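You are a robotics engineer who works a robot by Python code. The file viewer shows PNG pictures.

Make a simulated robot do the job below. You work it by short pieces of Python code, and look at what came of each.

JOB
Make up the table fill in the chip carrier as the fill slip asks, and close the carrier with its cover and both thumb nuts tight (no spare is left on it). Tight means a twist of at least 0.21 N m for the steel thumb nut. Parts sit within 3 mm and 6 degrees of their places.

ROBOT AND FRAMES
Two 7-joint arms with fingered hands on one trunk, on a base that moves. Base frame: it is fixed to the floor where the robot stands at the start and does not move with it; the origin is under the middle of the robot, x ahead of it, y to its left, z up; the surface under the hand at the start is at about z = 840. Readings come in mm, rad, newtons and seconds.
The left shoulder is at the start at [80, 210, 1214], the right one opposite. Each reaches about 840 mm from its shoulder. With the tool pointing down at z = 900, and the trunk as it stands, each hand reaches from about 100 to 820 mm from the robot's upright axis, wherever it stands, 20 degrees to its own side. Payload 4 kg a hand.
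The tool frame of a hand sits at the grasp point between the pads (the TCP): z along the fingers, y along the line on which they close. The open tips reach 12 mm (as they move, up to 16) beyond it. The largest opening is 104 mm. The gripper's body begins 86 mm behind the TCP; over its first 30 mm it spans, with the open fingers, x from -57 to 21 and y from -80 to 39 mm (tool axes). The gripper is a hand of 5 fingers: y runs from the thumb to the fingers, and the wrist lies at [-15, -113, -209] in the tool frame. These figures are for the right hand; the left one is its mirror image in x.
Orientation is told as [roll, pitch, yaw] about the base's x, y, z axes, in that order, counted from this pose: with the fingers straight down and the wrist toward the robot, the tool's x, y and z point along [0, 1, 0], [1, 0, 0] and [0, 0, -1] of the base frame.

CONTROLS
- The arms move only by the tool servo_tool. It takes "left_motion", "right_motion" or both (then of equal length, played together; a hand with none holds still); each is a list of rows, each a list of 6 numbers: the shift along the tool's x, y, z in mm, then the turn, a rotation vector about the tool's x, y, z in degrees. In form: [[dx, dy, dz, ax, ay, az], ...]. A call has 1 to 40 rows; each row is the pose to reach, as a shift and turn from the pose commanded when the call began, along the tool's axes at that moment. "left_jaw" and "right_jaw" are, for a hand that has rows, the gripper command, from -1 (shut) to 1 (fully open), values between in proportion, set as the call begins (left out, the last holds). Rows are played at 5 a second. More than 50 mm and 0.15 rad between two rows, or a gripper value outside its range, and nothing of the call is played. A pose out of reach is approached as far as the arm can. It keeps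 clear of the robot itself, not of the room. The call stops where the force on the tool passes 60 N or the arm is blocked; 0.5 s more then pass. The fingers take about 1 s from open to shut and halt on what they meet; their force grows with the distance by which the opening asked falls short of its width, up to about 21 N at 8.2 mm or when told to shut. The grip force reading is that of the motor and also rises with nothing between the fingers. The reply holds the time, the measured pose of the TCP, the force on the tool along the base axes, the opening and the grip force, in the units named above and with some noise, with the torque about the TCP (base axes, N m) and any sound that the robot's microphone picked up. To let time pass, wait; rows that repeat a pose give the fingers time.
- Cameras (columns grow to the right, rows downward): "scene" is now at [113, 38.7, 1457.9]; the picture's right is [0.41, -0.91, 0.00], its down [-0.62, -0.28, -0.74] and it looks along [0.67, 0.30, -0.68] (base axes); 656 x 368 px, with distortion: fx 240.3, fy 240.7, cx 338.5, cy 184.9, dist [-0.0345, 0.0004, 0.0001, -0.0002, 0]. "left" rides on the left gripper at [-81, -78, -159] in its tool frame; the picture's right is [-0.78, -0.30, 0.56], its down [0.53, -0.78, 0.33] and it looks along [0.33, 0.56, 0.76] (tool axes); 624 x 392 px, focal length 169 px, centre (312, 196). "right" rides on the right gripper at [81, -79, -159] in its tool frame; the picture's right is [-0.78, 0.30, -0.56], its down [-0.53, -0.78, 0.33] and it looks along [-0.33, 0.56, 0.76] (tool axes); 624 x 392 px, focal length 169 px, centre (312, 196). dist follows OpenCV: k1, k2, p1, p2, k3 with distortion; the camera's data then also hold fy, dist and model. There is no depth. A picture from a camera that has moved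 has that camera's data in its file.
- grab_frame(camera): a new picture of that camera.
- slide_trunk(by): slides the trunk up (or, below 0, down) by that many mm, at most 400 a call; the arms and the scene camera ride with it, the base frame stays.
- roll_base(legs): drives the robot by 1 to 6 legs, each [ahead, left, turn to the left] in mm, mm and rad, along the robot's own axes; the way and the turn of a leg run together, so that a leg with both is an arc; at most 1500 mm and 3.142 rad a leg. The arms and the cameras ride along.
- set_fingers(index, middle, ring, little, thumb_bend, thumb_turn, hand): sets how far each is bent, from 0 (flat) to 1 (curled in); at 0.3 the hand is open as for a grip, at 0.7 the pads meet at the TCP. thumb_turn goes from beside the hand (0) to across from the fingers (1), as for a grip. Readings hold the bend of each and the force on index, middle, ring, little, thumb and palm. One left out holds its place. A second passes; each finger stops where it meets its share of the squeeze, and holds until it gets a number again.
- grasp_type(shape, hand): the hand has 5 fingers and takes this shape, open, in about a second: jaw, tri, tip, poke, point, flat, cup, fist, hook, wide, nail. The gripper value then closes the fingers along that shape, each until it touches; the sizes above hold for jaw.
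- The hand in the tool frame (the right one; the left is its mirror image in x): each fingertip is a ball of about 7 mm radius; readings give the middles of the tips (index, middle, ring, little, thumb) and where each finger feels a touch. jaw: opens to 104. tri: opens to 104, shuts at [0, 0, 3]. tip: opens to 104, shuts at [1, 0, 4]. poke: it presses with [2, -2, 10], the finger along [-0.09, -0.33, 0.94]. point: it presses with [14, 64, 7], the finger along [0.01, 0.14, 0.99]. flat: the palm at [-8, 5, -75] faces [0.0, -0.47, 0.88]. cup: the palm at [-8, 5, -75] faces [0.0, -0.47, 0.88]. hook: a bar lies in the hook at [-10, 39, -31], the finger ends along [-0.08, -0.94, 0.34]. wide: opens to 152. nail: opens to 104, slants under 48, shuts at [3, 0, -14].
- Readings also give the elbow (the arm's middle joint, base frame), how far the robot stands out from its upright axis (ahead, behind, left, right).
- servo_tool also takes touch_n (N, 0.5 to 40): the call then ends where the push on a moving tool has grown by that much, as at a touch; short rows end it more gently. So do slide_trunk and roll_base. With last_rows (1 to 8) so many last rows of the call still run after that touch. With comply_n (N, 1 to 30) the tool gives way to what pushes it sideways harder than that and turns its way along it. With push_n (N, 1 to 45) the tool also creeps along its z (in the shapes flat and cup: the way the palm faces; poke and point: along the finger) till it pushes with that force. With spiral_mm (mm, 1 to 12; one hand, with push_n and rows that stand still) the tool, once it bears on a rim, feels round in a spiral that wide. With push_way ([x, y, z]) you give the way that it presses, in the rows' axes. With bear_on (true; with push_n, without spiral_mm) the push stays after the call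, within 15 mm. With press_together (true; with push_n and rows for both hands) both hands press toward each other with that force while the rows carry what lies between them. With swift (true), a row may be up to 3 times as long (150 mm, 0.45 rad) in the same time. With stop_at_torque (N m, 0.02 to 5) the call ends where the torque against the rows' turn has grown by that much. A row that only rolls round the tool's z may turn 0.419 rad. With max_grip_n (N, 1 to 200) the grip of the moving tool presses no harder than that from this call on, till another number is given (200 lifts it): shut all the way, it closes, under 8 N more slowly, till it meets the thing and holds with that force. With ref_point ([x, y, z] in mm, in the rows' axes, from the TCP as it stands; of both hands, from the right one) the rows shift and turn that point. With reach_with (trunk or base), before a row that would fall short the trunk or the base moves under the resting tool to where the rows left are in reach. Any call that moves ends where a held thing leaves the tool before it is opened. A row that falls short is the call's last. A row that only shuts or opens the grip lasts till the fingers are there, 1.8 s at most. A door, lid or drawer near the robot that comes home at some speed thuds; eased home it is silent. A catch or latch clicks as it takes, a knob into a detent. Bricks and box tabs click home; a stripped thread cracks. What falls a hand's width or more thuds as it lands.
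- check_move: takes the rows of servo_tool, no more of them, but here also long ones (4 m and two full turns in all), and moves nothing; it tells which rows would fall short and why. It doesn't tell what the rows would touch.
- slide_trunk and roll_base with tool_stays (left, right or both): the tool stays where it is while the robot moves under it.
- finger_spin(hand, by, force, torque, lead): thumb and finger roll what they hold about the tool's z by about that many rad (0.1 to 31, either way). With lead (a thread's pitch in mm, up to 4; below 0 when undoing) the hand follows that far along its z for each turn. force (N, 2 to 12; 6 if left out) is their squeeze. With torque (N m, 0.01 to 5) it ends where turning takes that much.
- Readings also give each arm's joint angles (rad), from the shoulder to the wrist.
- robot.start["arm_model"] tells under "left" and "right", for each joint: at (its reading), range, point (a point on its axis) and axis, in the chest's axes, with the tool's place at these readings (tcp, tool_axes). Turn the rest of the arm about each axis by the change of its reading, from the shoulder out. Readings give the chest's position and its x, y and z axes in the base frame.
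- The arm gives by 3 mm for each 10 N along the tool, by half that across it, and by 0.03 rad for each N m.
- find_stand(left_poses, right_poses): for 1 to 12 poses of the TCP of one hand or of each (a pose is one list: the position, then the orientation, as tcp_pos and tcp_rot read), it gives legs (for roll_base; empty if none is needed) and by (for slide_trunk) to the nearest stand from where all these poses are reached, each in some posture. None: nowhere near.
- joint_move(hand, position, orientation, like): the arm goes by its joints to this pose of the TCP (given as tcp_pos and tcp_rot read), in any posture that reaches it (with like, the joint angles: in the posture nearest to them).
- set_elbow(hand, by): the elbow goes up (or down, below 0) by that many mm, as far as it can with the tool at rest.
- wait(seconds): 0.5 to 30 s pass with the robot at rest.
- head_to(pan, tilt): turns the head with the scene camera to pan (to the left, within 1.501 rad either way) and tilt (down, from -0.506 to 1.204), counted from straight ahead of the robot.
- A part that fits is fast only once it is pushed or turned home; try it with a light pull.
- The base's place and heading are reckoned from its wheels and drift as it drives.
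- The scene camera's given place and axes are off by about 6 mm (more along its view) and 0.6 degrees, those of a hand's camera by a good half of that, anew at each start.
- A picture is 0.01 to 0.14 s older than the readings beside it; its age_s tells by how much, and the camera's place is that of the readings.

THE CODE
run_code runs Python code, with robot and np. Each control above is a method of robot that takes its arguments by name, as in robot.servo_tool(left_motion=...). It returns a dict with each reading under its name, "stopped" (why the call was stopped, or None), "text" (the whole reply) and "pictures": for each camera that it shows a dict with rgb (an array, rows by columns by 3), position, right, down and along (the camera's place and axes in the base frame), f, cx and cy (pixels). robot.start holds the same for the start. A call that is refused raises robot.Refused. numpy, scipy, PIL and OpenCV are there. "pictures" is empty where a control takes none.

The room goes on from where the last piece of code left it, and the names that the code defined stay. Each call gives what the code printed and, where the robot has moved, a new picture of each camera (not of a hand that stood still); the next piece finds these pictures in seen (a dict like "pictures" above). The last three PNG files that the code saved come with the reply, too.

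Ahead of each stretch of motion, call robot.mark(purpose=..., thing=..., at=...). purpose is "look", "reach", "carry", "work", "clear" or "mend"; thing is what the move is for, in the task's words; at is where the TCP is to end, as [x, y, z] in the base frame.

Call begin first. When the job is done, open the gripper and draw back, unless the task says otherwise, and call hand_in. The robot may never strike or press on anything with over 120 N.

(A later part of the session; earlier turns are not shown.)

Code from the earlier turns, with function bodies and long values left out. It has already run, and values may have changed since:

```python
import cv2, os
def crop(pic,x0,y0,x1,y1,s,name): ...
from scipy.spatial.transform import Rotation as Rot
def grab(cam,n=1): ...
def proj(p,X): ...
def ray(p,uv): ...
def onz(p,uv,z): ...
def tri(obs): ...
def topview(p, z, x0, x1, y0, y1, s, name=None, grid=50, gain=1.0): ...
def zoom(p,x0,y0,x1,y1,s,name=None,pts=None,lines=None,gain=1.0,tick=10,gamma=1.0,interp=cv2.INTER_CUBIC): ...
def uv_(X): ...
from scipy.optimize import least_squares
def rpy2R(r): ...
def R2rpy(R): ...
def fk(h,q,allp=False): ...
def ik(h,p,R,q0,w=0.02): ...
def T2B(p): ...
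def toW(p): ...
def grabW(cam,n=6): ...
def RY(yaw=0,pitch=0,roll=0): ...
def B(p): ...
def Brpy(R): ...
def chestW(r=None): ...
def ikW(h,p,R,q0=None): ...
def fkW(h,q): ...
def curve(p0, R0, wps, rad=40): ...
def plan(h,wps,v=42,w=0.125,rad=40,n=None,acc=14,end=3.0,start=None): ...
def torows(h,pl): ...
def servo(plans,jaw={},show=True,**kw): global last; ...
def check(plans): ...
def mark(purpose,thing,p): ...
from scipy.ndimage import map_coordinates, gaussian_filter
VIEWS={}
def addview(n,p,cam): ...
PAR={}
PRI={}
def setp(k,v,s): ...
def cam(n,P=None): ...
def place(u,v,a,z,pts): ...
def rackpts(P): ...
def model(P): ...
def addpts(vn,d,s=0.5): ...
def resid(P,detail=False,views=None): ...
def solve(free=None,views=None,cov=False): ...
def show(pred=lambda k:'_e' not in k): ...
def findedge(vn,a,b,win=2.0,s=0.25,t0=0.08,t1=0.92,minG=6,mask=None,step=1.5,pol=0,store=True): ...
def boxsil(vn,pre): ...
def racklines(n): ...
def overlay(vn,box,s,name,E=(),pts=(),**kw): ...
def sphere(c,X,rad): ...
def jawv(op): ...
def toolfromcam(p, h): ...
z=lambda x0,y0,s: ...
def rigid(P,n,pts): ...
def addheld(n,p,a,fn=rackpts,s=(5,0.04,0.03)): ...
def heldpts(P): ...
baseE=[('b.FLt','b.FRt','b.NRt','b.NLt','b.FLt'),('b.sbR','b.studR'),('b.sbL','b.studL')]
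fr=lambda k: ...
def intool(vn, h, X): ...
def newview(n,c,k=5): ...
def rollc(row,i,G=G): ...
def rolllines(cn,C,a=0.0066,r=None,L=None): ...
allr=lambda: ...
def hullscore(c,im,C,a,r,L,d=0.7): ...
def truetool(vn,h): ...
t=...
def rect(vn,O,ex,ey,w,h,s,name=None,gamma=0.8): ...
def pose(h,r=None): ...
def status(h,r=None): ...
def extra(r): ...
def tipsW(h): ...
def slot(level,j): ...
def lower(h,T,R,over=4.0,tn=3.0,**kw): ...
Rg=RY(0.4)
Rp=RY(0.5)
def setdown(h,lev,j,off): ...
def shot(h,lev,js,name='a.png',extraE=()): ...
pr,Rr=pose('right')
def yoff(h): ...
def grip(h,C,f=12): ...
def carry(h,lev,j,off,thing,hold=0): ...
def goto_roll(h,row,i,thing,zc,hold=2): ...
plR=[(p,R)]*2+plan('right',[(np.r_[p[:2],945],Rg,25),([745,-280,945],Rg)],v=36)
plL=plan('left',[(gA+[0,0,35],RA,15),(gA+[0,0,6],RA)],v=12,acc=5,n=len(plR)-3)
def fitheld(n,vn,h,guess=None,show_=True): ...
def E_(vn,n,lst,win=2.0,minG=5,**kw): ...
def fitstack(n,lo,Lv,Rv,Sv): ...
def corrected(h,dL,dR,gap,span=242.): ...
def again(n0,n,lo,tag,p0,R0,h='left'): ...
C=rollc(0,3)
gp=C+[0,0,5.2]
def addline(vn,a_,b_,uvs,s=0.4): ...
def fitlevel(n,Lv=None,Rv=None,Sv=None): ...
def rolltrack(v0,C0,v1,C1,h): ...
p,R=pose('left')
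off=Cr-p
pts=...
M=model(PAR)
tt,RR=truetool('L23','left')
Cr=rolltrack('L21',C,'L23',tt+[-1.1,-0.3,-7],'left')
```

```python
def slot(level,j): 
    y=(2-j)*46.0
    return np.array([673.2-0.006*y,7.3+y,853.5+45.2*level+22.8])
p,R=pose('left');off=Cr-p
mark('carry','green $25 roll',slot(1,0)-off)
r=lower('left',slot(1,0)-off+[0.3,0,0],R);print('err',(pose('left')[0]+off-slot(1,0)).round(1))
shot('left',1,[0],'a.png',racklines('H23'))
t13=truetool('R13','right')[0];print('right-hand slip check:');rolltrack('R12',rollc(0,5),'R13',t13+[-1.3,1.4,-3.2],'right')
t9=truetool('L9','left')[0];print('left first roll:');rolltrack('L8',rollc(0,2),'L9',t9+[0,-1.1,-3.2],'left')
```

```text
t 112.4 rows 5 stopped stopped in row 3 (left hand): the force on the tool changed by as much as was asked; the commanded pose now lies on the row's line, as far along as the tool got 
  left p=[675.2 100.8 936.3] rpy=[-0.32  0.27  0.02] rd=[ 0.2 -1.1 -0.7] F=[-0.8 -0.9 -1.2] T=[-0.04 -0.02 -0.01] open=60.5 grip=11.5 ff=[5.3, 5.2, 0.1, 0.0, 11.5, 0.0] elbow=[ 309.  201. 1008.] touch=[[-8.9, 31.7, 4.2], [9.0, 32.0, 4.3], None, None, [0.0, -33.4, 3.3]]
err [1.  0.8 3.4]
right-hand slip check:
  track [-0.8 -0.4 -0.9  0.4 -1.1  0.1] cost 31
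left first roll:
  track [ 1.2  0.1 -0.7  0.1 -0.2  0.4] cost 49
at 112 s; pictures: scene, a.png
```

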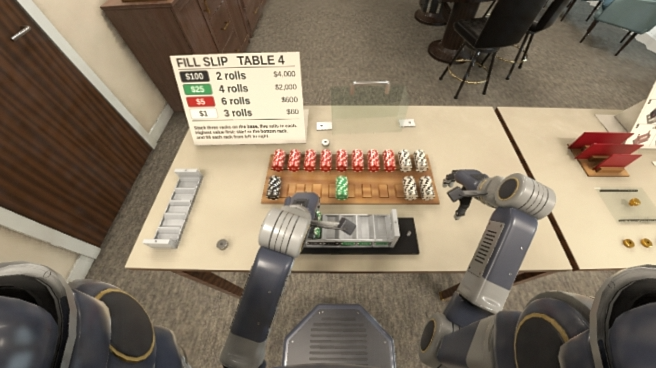

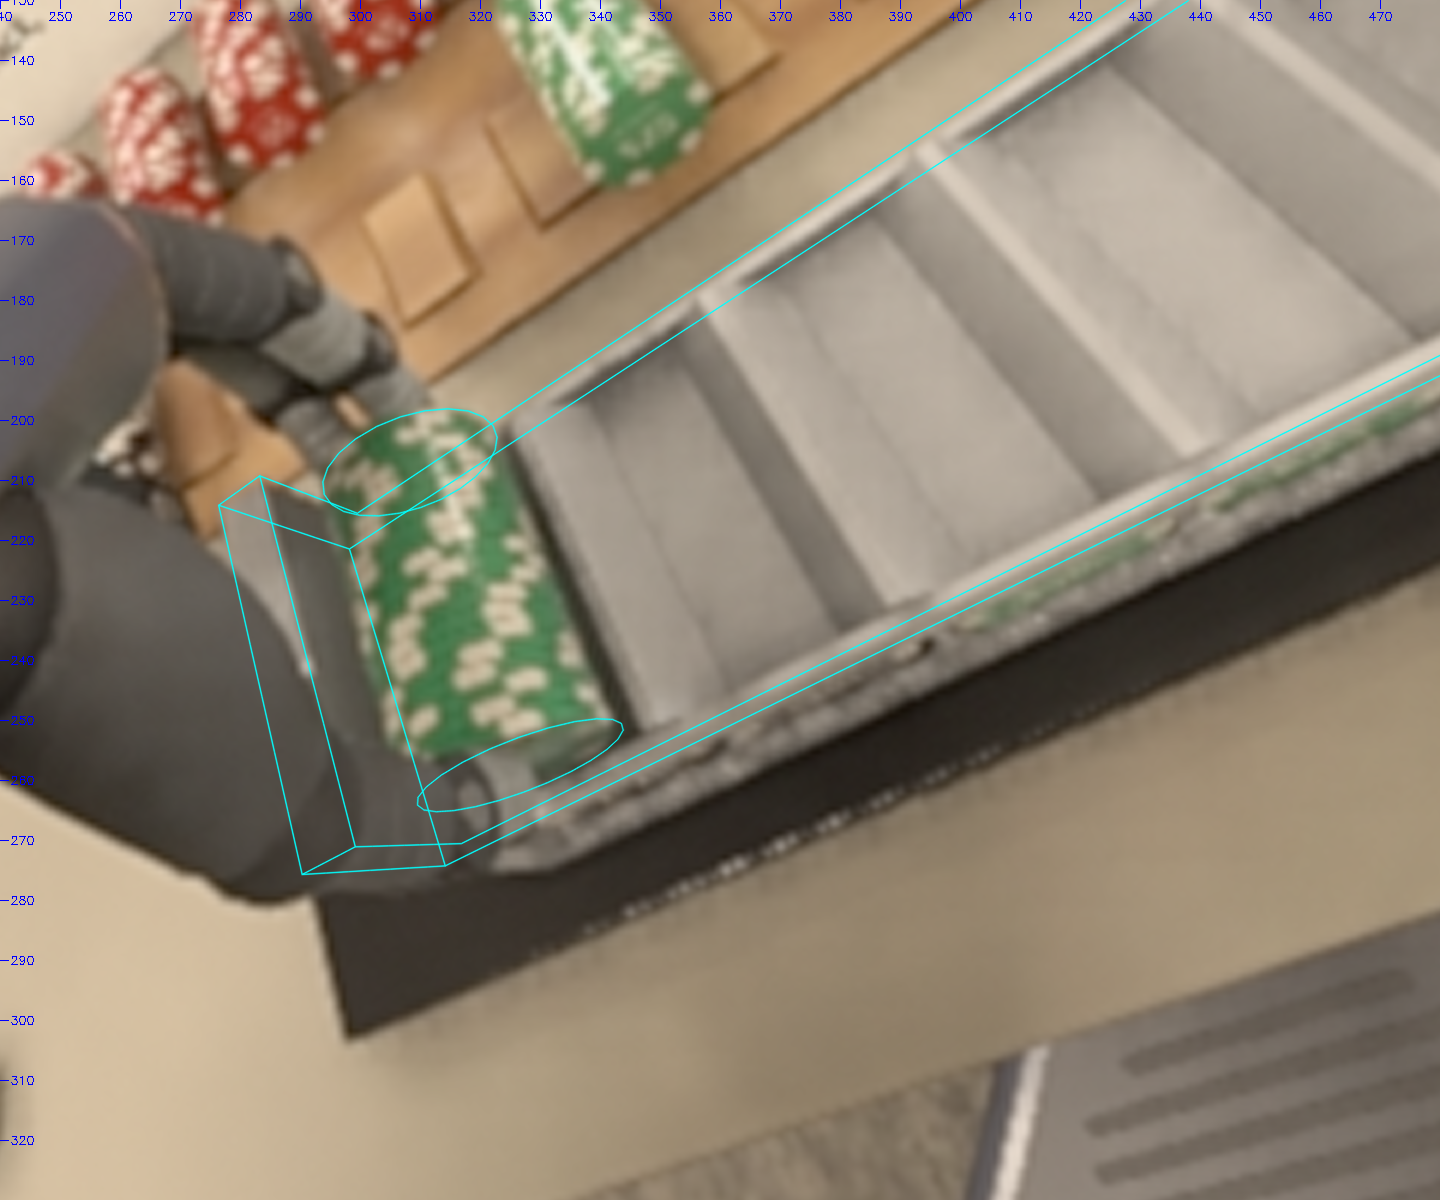

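```python
def dropview(n):
    VIEWS.pop(n,None)
    for i in range(6): PAR.pop(f'{n}_e{i}',None);PRI.pop(f'{n}_e{i}',None)
def grip(h,C,f=15):
    p,R=pose(h);e=C+[0,0,4.0]-p
    if np.abs(e).max()>3.5:
        servo({h:[(p+e/2,R),(p+e,R)]});p,R=pose(h)
    newview('Tpick',h,2)
    r=servo({h:[(p,R)]},jaw={h:-1},max_grip_n=f)
    p,R=pose(h)
    if not 55<r[h+'_opening']<67: raise RuntimeError('grip')
    return np.array([yoff(h),C[1]-p[1],C[2]-p[2]])
def carry(h,lev,j,off,thing,C):
    p,R=pose(h);T=slot(lev,j)-off;mark('carry',thing,T)
    zc=max(853.5+45.2*(lev+1)+6+19.5+10-off[2],p[2]+62)
    dv=-1.5 if j==0 else (1.5 if j==4 else 0)
    wp=[(np.r_[p[:2],zc if p[0]<880 else p[2]+62],Rp,35)]
    if p[0]>=880 and lev>0: wp+=[(np.r_[800,p[1]+(T[1]-p[1])*0.55,zc],Rp,35)]
    wp+=[(np.r_[T[0],T[1]+dv,zc],Rp,25),(T+[0,dv,16],Rp)]
    r=servo({h:plan(h,wp,v=33,acc=10)})
    if r['stopped'] or not 55<r[h+'_opening']<66: raise RuntimeError('carry')
    off=off.copy();off[0]=(off[0]+yoff(h))/2
    newview('Thov',h,2);p,R=pose(h);Cr=rolltrack('Tpick',C,'Thov',p+off,h);o2=Cr-p
    print('  off',off.round(1),'seen',o2.round(1),'q',np.round(r[h+'_joint angles'],2))
    return np.array([(off[0]+o2[0])/2,o2[1],o2[2]]) if np.abs(o2-off).max()<9 else off
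CORR={'left':np.array([0.6,0,0]),'right':np.array([-0.2,0,0])}
C=goto_roll('left',1,3,'red $5 roll',975)
newview('S24','scene',3)
overlay('S24',(265,195,435,270),9,'c.png',racklines('H23')+rolllines(None,slot(1,0)),gamma=0.8)
off=grip('left',C)
off=carry('left',1,1,off,'red $5 roll',C)
shot('left',1,[0,1],'a.png',racklines('H23'))
```

```text
t 116.7 rows 14 stopped None 
  left p=[934.1  78.8 874. ] rpy=[-0.07 -0.    0.67] rd=[ 0.3  0.9 -1.9] F=[0.4 0.9 0.4] T=[-0.03 -0.   -0.02] open=85.0 grip=0.1 ff=[0.0, 0.0, 0.0, 0.0, 0.0, 0.0] elbow=[ 588.  285. 1074.] touch=None
t 118.3 rows 1 stopped None 
  left p=[933.9  79.3 873.8] rpy=[-0.02 -0.01  0.66] rd=[ 0.2  0.9 -1.8] F=[ 0.1 -0.3  0.1] T=[-0.01  0.03  0.  ] open=60.5 grip=15.3 ff=[6.9, 7.0, 0.0, 0.0, 13.8, 0.0] elbow=[ 588.  289. 1074.] touch=[[-8.1, 30.8, 3.9], [8.9, 30.4, 4.2], None, None, [-0.6, -35.3, 2.6]]
t 121.6 rows 14 stopped None 
  left p=[676.7  55.  941.1] rpy=[-0.03 -0.07  0.55] rd=[-0.6 -1.8 -1.1] F=[-0.5 -0.4 -1.8] T=[ 0.05 -0.   -0.02] open=60.4 grip=15.4 ff=[6.8, 7.1, 0.0, 0.0, 14.0, 0.1] elbow=[426. 293. 998.] touch=[[-8.4, 31.6, 3.7], [7.6, 31.5, 3.5], None, None, [0.2, -34.7, 2.2]]
  track [ 1.6 -0.2 -1.1  0.2 -0.5 -0.5] cost 56
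  off [-2.   0.4 -5.8] seen [-0.4  0.1 -6.9] q [ 0.58  0.2  -1.5   2.03 -0.32 -1.65  0.88]
at 122 s; pictures: scene, left, c.png, a.png
```

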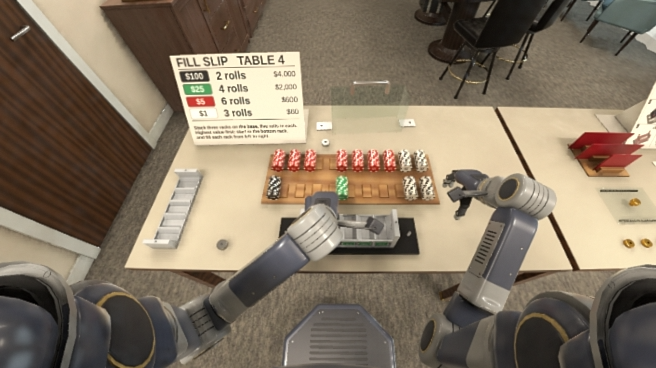

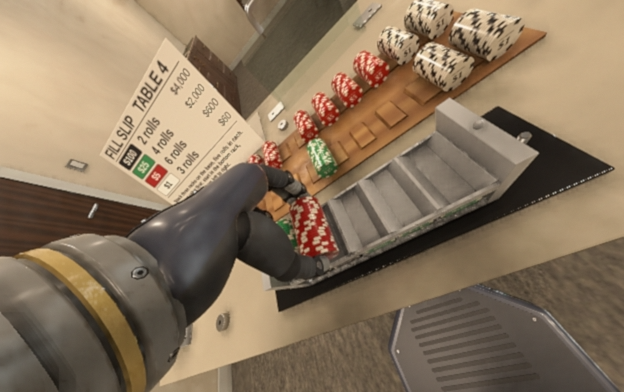

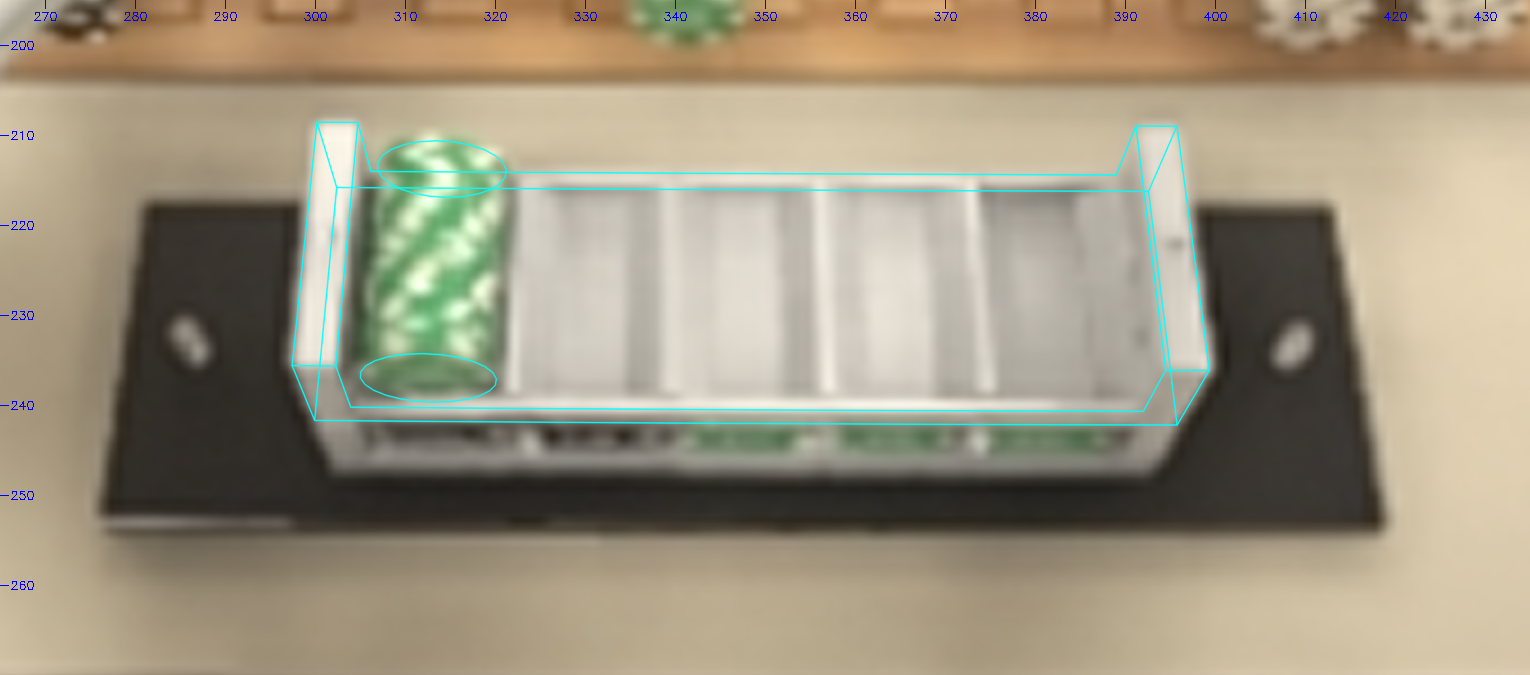

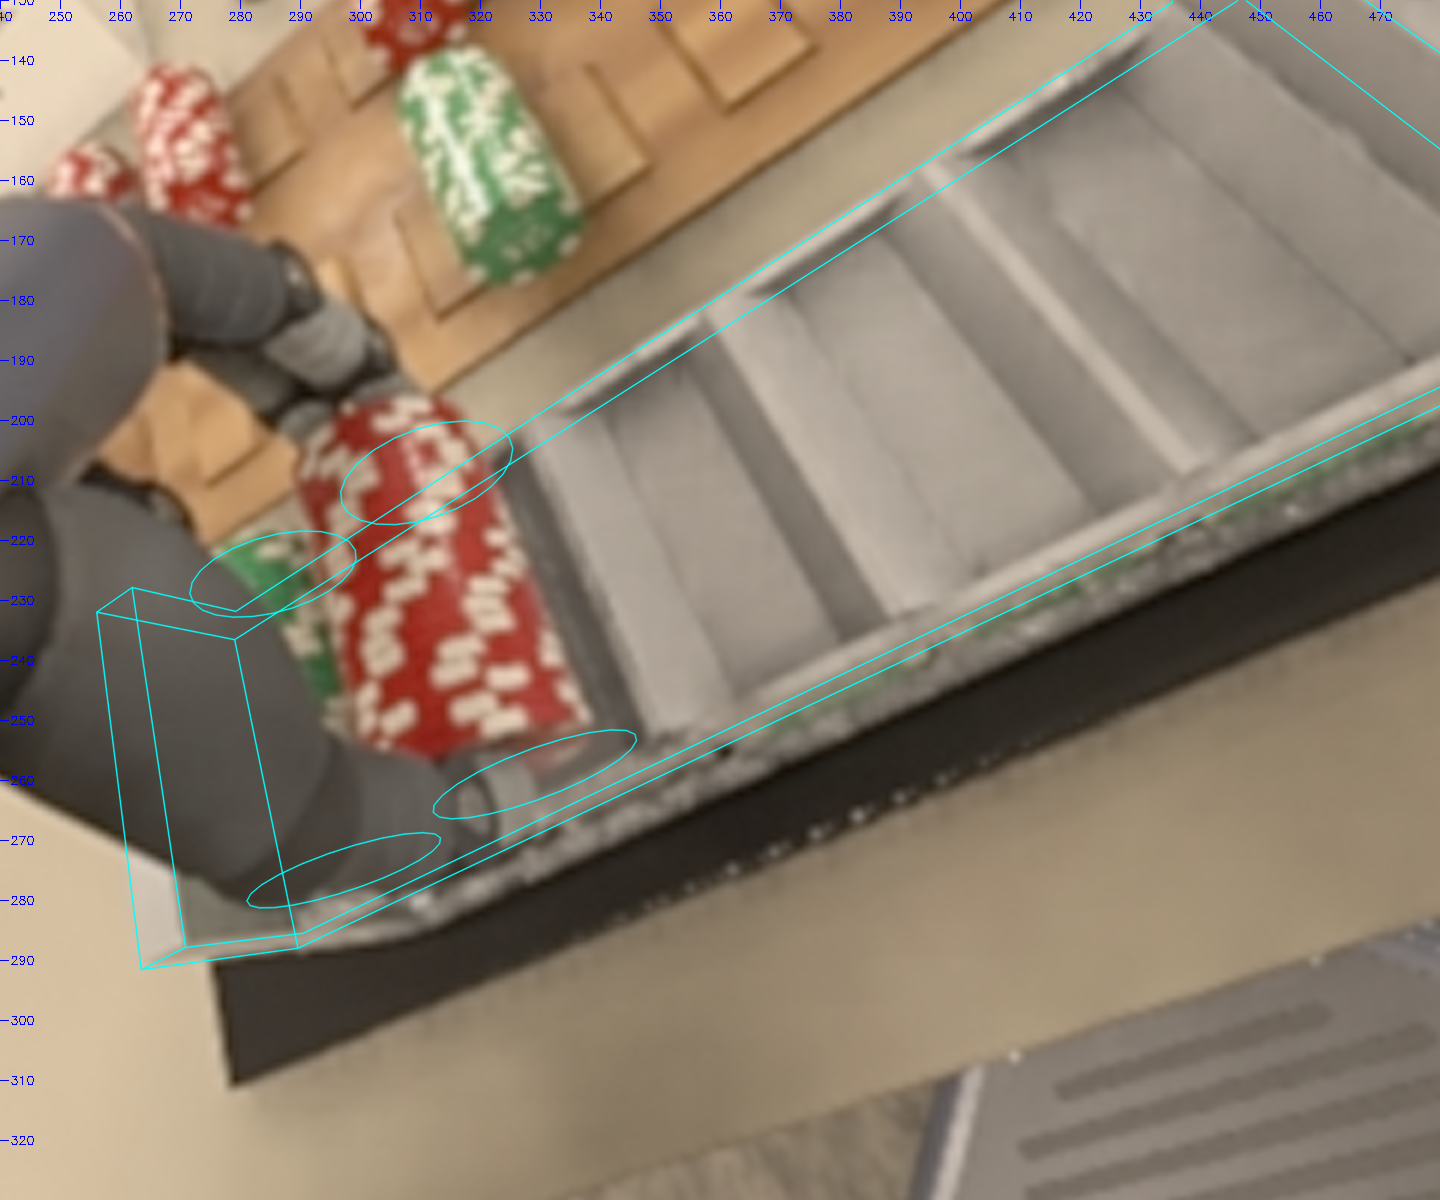

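```python
off[0]=-1.7
e=setdown('left',1,1,off)
shot('left',1,[0,1],'a.png',racklines('H23'))
assert -1<e[2]<3.5
RB=RY(90.4);p,R=pose('left')
plL=[(p,R)]*2+plan('left',[(np.r_[p[:2],990],Rp,30),([735,320,990],RY(55),60),([752.7,538.0,925],RB)],v=42,w=0.135)
C=rollc(1,5);gp=C+[0,0,5.0];pr,Rr=pose('right')
plR=[(pr,Rr)]*7+plan('right',[(np.r_[gp[0]-10,gp[1]-15,945],Rg,45),(gp,Rg)],v=34)
t=check({'left':plL,'right':plR});print(len(plL),len(plR),t[:200]);assert t.startswith('every')
mark('reach','red $5 roll',gp)
r=servo({'left':plL,'right':plR},jaw={'left':jawv(86),'right':jawv(84)})
newview('L25','left');newview('S25','scene',3)
overlay('L25',(200,80,470,330),5,'b.png',racklines('B'),['B.pinL','B.pinR'],gamma=0.8)
overlay('S25',(265,195,435,270),9,'c.png',racklines('H23')+rolllines(None,slot(1,0))+rolllines(None,slot(1,1)),gamma=0.8)
```

```text
t 123.7 rows 7 stopped stopped in row 7 (left hand): the force on the tool changed by as much as was asked; the commanded pose now lies on the row's line, as far along as the tool got 
  left p=[674.4  52.4 926.6] rpy=[-0.01  0.    0.68] rd=[ 0.1 -1.2 -1.6] F=[-0.5  0.5 -0.7] T=[ 0.01 -0.    0.01] open=60.4 grip=15.7 ff=[7.3, 6.9, 0.0, 0.0, 14.0, 0.0] elbow=[ 408.  287. 1000.] touch=[[-7.9, 30.7, 4.2], [8.7, 31.0, 4.0], None, None, [-0.3, -35.6, 2.7]]
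  roll err [-0.8 -0.8 -1.8]
Traceback (most recent call last):
  File "code61", line 5, in <module>
    assert -1<e[2]<3.5
           ^^^^^^^^^^^
AssertionError
at 124 s; pictures: scene, left, a.png
```

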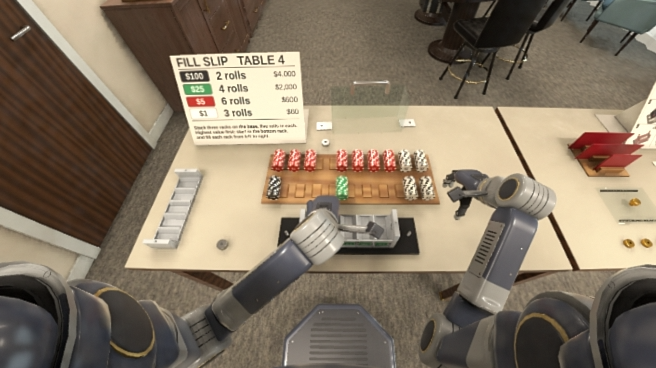

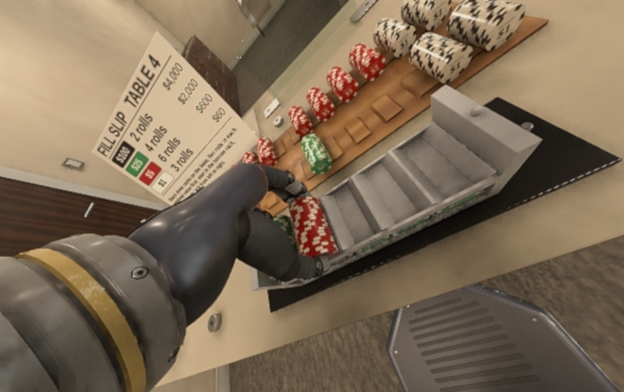

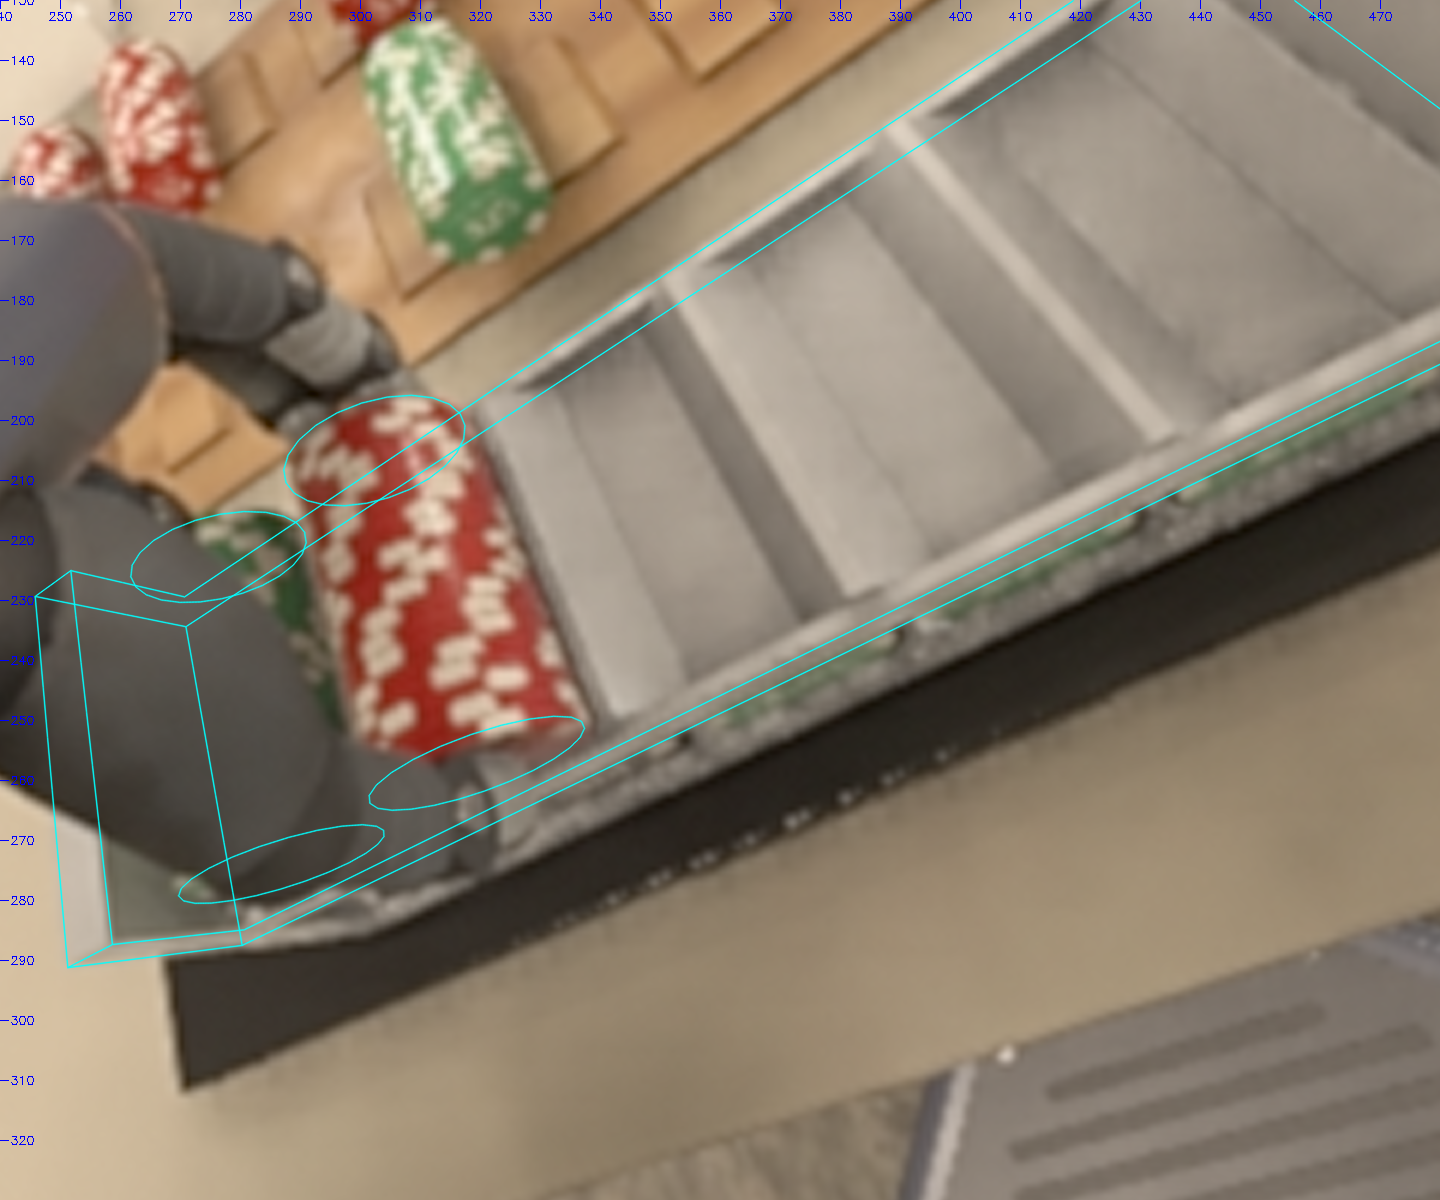

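```python
RB=RY(90.4);p,R=pose('left')
plL=[(p,R)]*2+plan('left',[(np.r_[p[:2],990],Rp,30),([735,320,990],RY(55),60),([752.7,538.0,925],RB)],v=42,w=0.135)
C=rollc(1,5);gp=C+[0,0,5.0];pr,Rr=pose('right')
plR=[(pr,Rr)]*7+plan('right',[(np.r_[gp[0]-10,gp[1]-15,945],Rg,45),(gp,Rg)],v=34)
t=check({'left':plL,'right':plR});print(len(plL),len(plR),t[:200]);assert t.startswith('every')
mark('reach','red $5 roll',gp)
r=servo({'left':plL,'right':plR},jaw={'left':jawv(86),'right':jawv(84)})
newview('L25','left');newview('S25','scene',3)
overlay('L25',(200,80,470,330),5,'b.png',racklines('B'),['B.pinL','B.pinR'],gamma=0.8)
overlay('S25',(265,195,435,270),9,'c.png',racklines('H23')+rolllines(None,slot(1,0))+rolllines(None,slot(1,1)),gamma=0.8)
```

```text
20 20 every row is in reach
left fingertips at the last pose, as now bent (base frame): [[605.0, 737.0, 922.0], [588.0, 733.0, 922.0], [582.0, 690.0, 991.0], [571.0, 685.0, 996.0], [615.0, 662.0, 922.0]]
ri
t 129.6 rows 20 stopped None 
  left p=[753.7 536.6 925.5] rpy=[ 0.03 -0.36 90.05] rd=[ 1.4 -0.8  0.3] F=[-0.1  0.2  0. ] T=[ 0.04  0.01 -0.01] open=86.3 grip=0.1 ff=[0.0, 0.1, 0.0, 0.1, 0.0, 0.0] elbow=[ 459.  365. 1031.] touch=None
  right p=[936.2 -27.  873.6] rpy=[-0.03 -0.06  0.41] rd=[-0.8  1.1  1. ] F=[-0.9 -0.2 -0.7] T=[ 0.01 -0.    0.03] open=83.4 grip=0.0 ff=[0.0, 0.0, 0.0, 0.1, 0.0, 0.0] elbow=[ 534. -138. 1034.] touch=None
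at 130 s; pictures: scene, right, left, b.png, c.png
```

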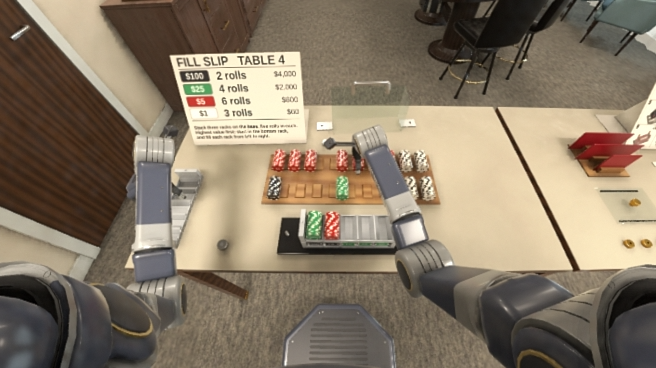

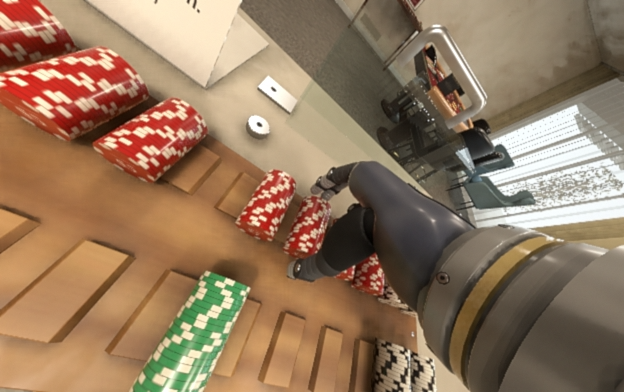

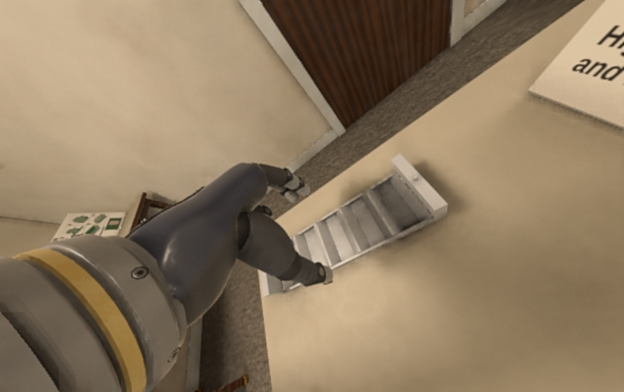

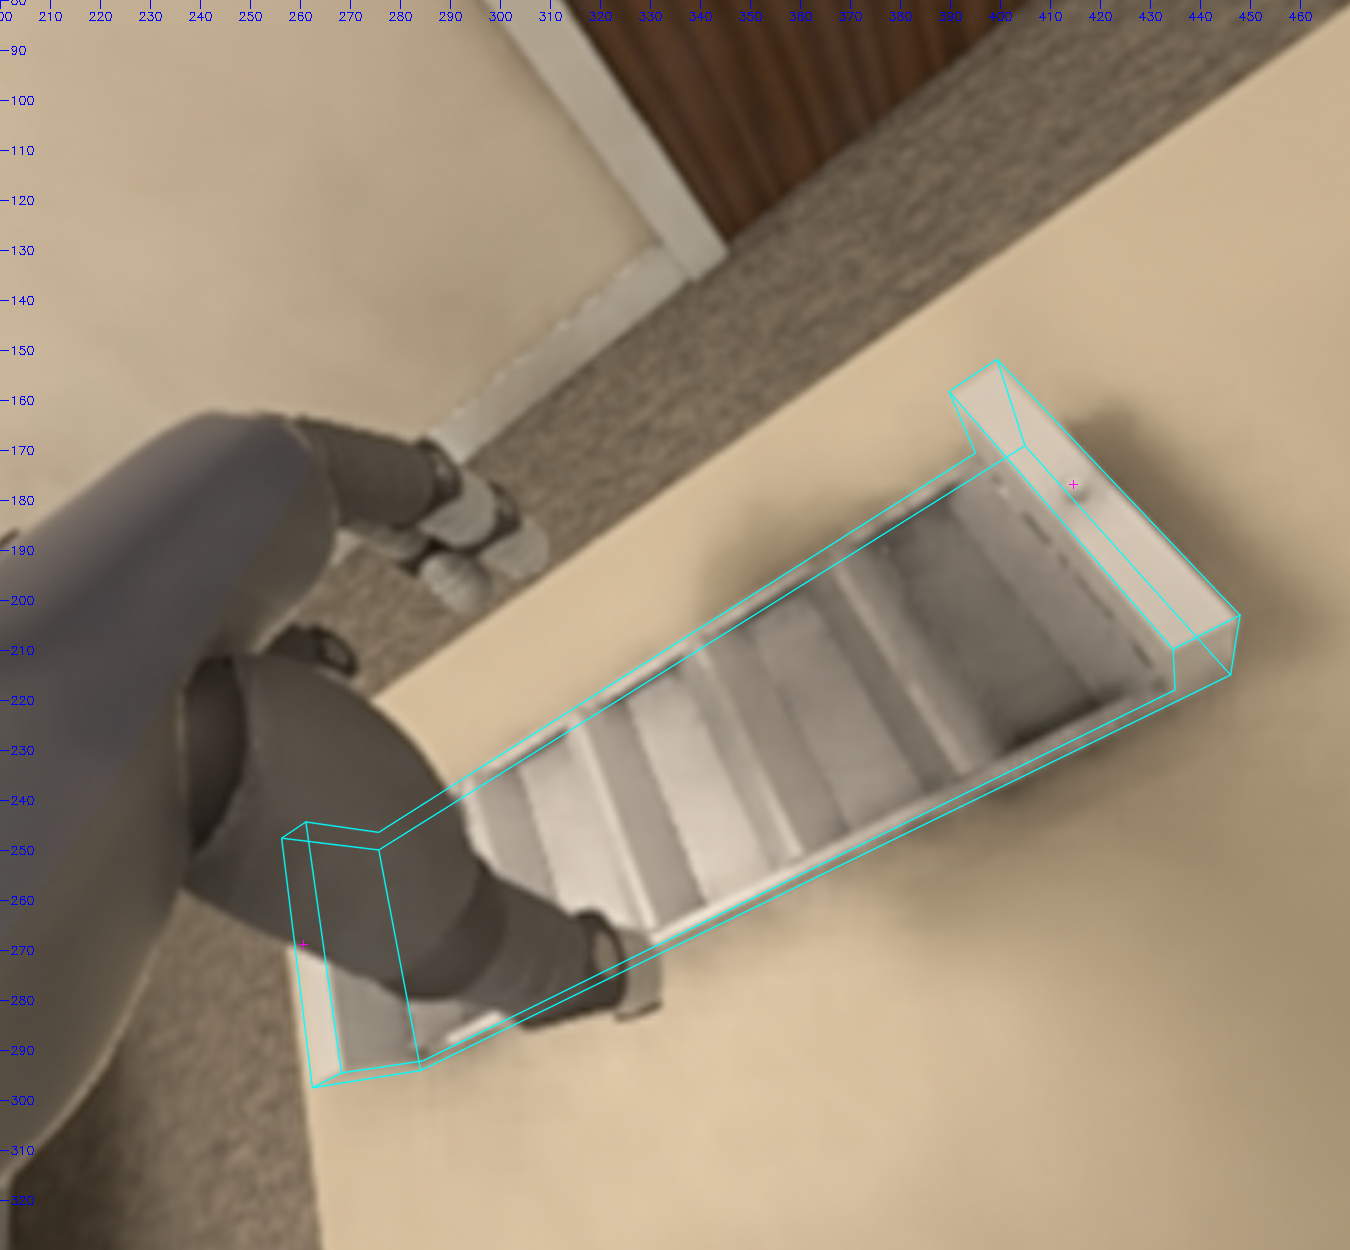

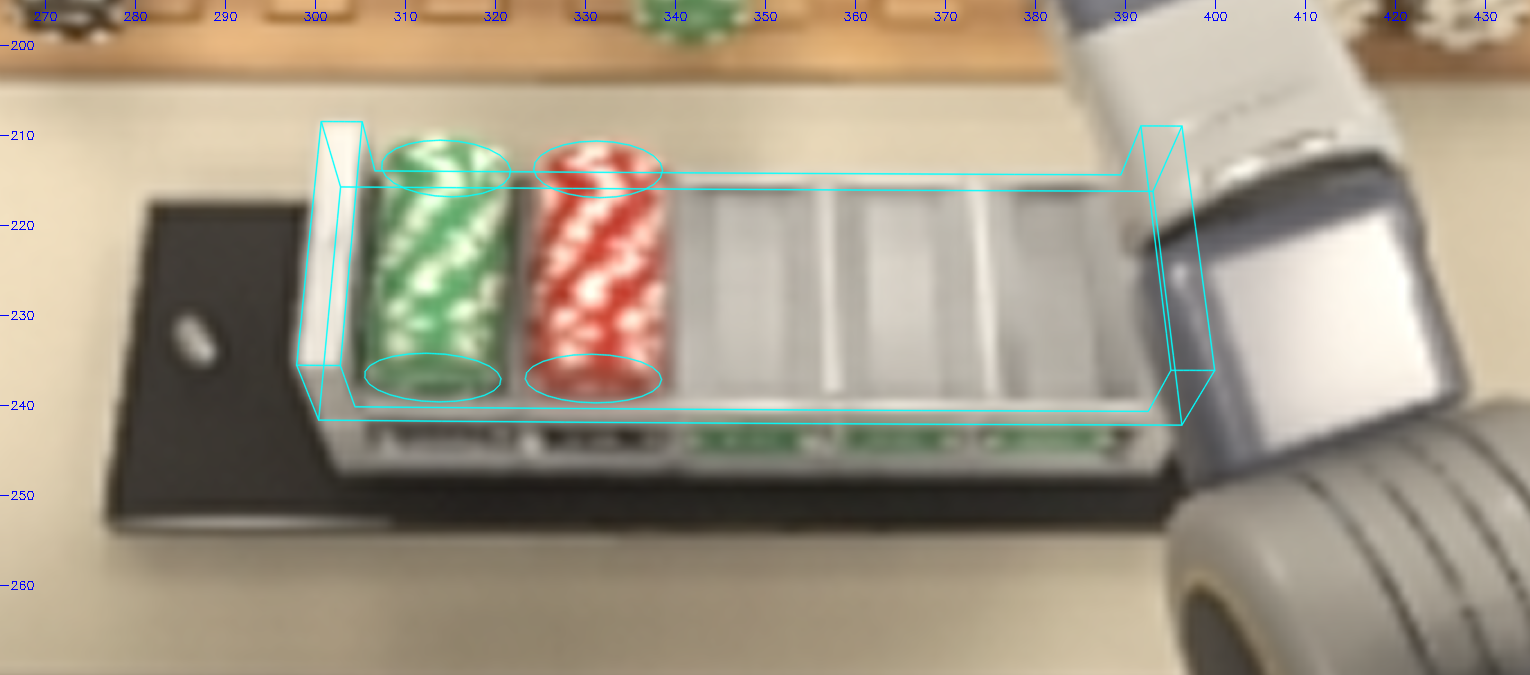

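```python
import inspect, time
newview('R26','right',5); newview('S26','scene',5)
zoom(cam('R26'),0,0,624,392,2,'a.png',tick=40,gamma=0.8)
zoom(cam('S26'),0,0,656,368,2,'b.png',tick=40,gamma=0.8)
print(status('right'));print(status('left'))
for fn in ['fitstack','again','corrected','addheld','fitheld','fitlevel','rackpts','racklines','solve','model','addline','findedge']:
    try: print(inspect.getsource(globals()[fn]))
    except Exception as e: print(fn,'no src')
```

```text
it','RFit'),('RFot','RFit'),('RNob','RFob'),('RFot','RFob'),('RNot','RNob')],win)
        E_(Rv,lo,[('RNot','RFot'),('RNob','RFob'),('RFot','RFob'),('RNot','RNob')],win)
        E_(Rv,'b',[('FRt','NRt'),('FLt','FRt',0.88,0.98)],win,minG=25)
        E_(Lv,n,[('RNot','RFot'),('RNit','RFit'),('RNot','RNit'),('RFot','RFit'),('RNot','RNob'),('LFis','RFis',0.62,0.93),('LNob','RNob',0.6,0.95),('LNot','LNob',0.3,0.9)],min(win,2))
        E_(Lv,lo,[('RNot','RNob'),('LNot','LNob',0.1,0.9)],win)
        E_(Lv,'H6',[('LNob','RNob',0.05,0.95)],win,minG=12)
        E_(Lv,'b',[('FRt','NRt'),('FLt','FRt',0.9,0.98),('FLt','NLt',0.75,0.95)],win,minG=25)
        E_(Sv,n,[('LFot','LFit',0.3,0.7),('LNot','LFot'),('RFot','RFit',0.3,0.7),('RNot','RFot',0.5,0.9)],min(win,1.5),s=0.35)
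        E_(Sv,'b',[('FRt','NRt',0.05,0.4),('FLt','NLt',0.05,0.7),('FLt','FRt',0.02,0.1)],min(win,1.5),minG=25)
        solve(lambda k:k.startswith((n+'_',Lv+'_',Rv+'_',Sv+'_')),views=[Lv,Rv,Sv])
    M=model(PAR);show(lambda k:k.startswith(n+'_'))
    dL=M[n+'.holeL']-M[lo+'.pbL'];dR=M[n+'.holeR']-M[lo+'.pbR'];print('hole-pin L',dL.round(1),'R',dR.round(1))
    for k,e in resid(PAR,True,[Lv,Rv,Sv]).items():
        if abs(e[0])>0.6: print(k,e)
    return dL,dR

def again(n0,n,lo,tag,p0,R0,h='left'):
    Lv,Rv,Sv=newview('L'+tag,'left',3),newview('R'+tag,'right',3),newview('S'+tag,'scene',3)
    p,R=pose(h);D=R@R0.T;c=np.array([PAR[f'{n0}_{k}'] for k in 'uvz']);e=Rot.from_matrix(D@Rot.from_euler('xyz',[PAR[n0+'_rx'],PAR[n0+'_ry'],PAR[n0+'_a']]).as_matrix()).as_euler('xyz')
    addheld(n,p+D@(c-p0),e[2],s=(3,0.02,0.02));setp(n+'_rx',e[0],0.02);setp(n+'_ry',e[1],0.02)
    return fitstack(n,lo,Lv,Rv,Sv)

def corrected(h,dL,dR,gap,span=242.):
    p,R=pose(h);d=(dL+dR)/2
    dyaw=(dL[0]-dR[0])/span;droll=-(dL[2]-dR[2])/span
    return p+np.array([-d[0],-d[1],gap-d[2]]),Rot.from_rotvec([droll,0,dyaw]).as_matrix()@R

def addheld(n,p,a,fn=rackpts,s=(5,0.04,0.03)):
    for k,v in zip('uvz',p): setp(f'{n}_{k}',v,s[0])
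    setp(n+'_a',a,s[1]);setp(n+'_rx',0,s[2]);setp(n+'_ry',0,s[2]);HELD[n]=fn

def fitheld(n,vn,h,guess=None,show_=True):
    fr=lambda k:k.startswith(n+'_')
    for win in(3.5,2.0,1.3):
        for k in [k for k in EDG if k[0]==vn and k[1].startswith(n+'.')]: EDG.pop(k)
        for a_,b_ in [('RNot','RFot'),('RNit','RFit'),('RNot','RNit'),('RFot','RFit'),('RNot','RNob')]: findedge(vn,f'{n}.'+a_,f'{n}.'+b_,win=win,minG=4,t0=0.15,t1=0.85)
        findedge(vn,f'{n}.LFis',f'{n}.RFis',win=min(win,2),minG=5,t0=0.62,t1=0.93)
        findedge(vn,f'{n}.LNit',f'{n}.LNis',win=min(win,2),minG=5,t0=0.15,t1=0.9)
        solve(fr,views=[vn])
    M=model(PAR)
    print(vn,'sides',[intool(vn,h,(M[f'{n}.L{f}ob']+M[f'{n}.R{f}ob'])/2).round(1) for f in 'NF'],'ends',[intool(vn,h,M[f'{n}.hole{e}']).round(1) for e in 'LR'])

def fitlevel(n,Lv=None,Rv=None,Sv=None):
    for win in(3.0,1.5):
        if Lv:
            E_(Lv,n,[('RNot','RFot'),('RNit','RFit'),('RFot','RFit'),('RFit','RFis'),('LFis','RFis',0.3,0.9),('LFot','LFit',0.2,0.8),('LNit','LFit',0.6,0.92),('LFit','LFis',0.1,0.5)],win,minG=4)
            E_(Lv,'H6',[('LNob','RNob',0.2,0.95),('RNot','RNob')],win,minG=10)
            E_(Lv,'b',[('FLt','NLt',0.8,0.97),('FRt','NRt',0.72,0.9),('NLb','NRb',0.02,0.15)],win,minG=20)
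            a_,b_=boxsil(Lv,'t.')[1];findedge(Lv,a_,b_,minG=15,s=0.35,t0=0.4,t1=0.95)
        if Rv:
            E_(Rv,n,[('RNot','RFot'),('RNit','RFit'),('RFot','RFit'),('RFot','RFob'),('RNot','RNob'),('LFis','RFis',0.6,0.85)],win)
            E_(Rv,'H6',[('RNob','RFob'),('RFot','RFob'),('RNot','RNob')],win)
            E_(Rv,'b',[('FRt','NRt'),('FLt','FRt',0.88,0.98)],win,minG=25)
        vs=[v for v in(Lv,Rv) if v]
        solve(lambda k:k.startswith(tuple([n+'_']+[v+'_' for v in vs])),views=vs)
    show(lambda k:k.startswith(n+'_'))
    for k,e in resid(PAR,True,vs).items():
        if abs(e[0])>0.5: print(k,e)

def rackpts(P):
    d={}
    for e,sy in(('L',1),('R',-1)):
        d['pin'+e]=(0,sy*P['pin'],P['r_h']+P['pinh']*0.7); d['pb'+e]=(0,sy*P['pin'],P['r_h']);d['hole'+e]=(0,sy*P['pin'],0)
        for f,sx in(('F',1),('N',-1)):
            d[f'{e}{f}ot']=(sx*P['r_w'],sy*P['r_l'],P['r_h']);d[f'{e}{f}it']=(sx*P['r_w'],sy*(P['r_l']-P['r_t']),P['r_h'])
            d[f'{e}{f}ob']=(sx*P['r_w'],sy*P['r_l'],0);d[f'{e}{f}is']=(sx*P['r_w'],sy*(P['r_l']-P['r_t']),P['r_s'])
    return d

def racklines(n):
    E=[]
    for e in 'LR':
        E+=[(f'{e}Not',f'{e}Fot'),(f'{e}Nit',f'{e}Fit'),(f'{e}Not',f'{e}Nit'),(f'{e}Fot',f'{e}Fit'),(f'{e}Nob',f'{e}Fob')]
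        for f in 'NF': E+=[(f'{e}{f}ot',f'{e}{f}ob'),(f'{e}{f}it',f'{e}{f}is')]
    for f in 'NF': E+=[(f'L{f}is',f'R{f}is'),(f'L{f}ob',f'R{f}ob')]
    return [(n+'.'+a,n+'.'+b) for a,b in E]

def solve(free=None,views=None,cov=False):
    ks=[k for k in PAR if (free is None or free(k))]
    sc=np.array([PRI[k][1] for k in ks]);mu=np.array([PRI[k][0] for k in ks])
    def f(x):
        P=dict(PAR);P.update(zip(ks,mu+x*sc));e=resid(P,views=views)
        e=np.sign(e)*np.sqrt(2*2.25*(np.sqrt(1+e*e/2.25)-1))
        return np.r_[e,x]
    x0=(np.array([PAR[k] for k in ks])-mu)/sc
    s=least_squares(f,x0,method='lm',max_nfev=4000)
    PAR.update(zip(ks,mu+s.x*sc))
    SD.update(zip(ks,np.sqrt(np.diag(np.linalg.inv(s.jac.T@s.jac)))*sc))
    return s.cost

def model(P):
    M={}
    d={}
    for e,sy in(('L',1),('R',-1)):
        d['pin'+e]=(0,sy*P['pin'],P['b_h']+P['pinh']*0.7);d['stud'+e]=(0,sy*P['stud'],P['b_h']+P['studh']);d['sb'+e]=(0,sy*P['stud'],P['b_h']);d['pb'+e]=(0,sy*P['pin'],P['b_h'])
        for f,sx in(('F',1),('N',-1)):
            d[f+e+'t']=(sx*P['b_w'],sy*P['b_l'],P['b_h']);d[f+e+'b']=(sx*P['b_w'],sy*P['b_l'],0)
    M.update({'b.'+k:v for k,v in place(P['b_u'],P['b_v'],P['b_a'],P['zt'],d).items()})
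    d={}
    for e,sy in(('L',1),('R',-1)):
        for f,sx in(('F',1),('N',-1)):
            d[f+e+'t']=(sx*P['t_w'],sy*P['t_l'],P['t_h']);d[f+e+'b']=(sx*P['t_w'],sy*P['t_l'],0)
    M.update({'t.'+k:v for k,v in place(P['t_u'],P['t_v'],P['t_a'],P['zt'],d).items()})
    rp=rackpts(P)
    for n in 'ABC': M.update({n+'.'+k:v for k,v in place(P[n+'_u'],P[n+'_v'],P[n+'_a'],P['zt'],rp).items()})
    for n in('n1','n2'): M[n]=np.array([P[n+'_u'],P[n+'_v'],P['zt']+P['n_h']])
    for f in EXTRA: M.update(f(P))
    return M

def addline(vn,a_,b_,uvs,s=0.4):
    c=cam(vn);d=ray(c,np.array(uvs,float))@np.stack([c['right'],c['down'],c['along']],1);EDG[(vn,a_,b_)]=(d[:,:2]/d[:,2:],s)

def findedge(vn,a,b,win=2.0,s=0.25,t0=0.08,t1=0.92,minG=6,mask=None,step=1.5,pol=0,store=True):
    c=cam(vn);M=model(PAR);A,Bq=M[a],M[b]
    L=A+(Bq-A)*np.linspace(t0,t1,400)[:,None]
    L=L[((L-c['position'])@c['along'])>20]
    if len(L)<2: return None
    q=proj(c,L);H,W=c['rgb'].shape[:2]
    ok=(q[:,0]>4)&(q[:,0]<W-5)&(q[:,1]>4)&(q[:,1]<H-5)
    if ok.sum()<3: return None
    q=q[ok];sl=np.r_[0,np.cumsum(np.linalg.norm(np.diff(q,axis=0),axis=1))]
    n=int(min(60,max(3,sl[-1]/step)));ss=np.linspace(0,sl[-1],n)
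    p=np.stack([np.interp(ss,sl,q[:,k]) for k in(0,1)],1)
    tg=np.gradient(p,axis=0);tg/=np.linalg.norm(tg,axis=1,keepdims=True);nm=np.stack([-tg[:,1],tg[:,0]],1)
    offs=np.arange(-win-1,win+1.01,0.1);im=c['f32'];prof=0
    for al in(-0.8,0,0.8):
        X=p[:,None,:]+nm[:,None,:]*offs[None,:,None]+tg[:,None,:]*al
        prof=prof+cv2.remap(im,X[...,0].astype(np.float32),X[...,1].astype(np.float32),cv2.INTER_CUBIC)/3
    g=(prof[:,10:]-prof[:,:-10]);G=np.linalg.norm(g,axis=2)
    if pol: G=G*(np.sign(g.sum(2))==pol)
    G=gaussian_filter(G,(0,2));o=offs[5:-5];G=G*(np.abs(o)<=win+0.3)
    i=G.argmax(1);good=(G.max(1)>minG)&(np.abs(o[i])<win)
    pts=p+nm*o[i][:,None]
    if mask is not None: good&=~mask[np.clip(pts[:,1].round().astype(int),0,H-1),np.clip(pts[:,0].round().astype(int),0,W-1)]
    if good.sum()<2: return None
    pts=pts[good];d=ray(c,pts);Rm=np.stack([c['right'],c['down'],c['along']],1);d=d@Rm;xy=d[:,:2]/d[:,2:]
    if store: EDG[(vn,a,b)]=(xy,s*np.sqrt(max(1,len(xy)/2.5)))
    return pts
at 130 s; pictures: a.png, b.png
```

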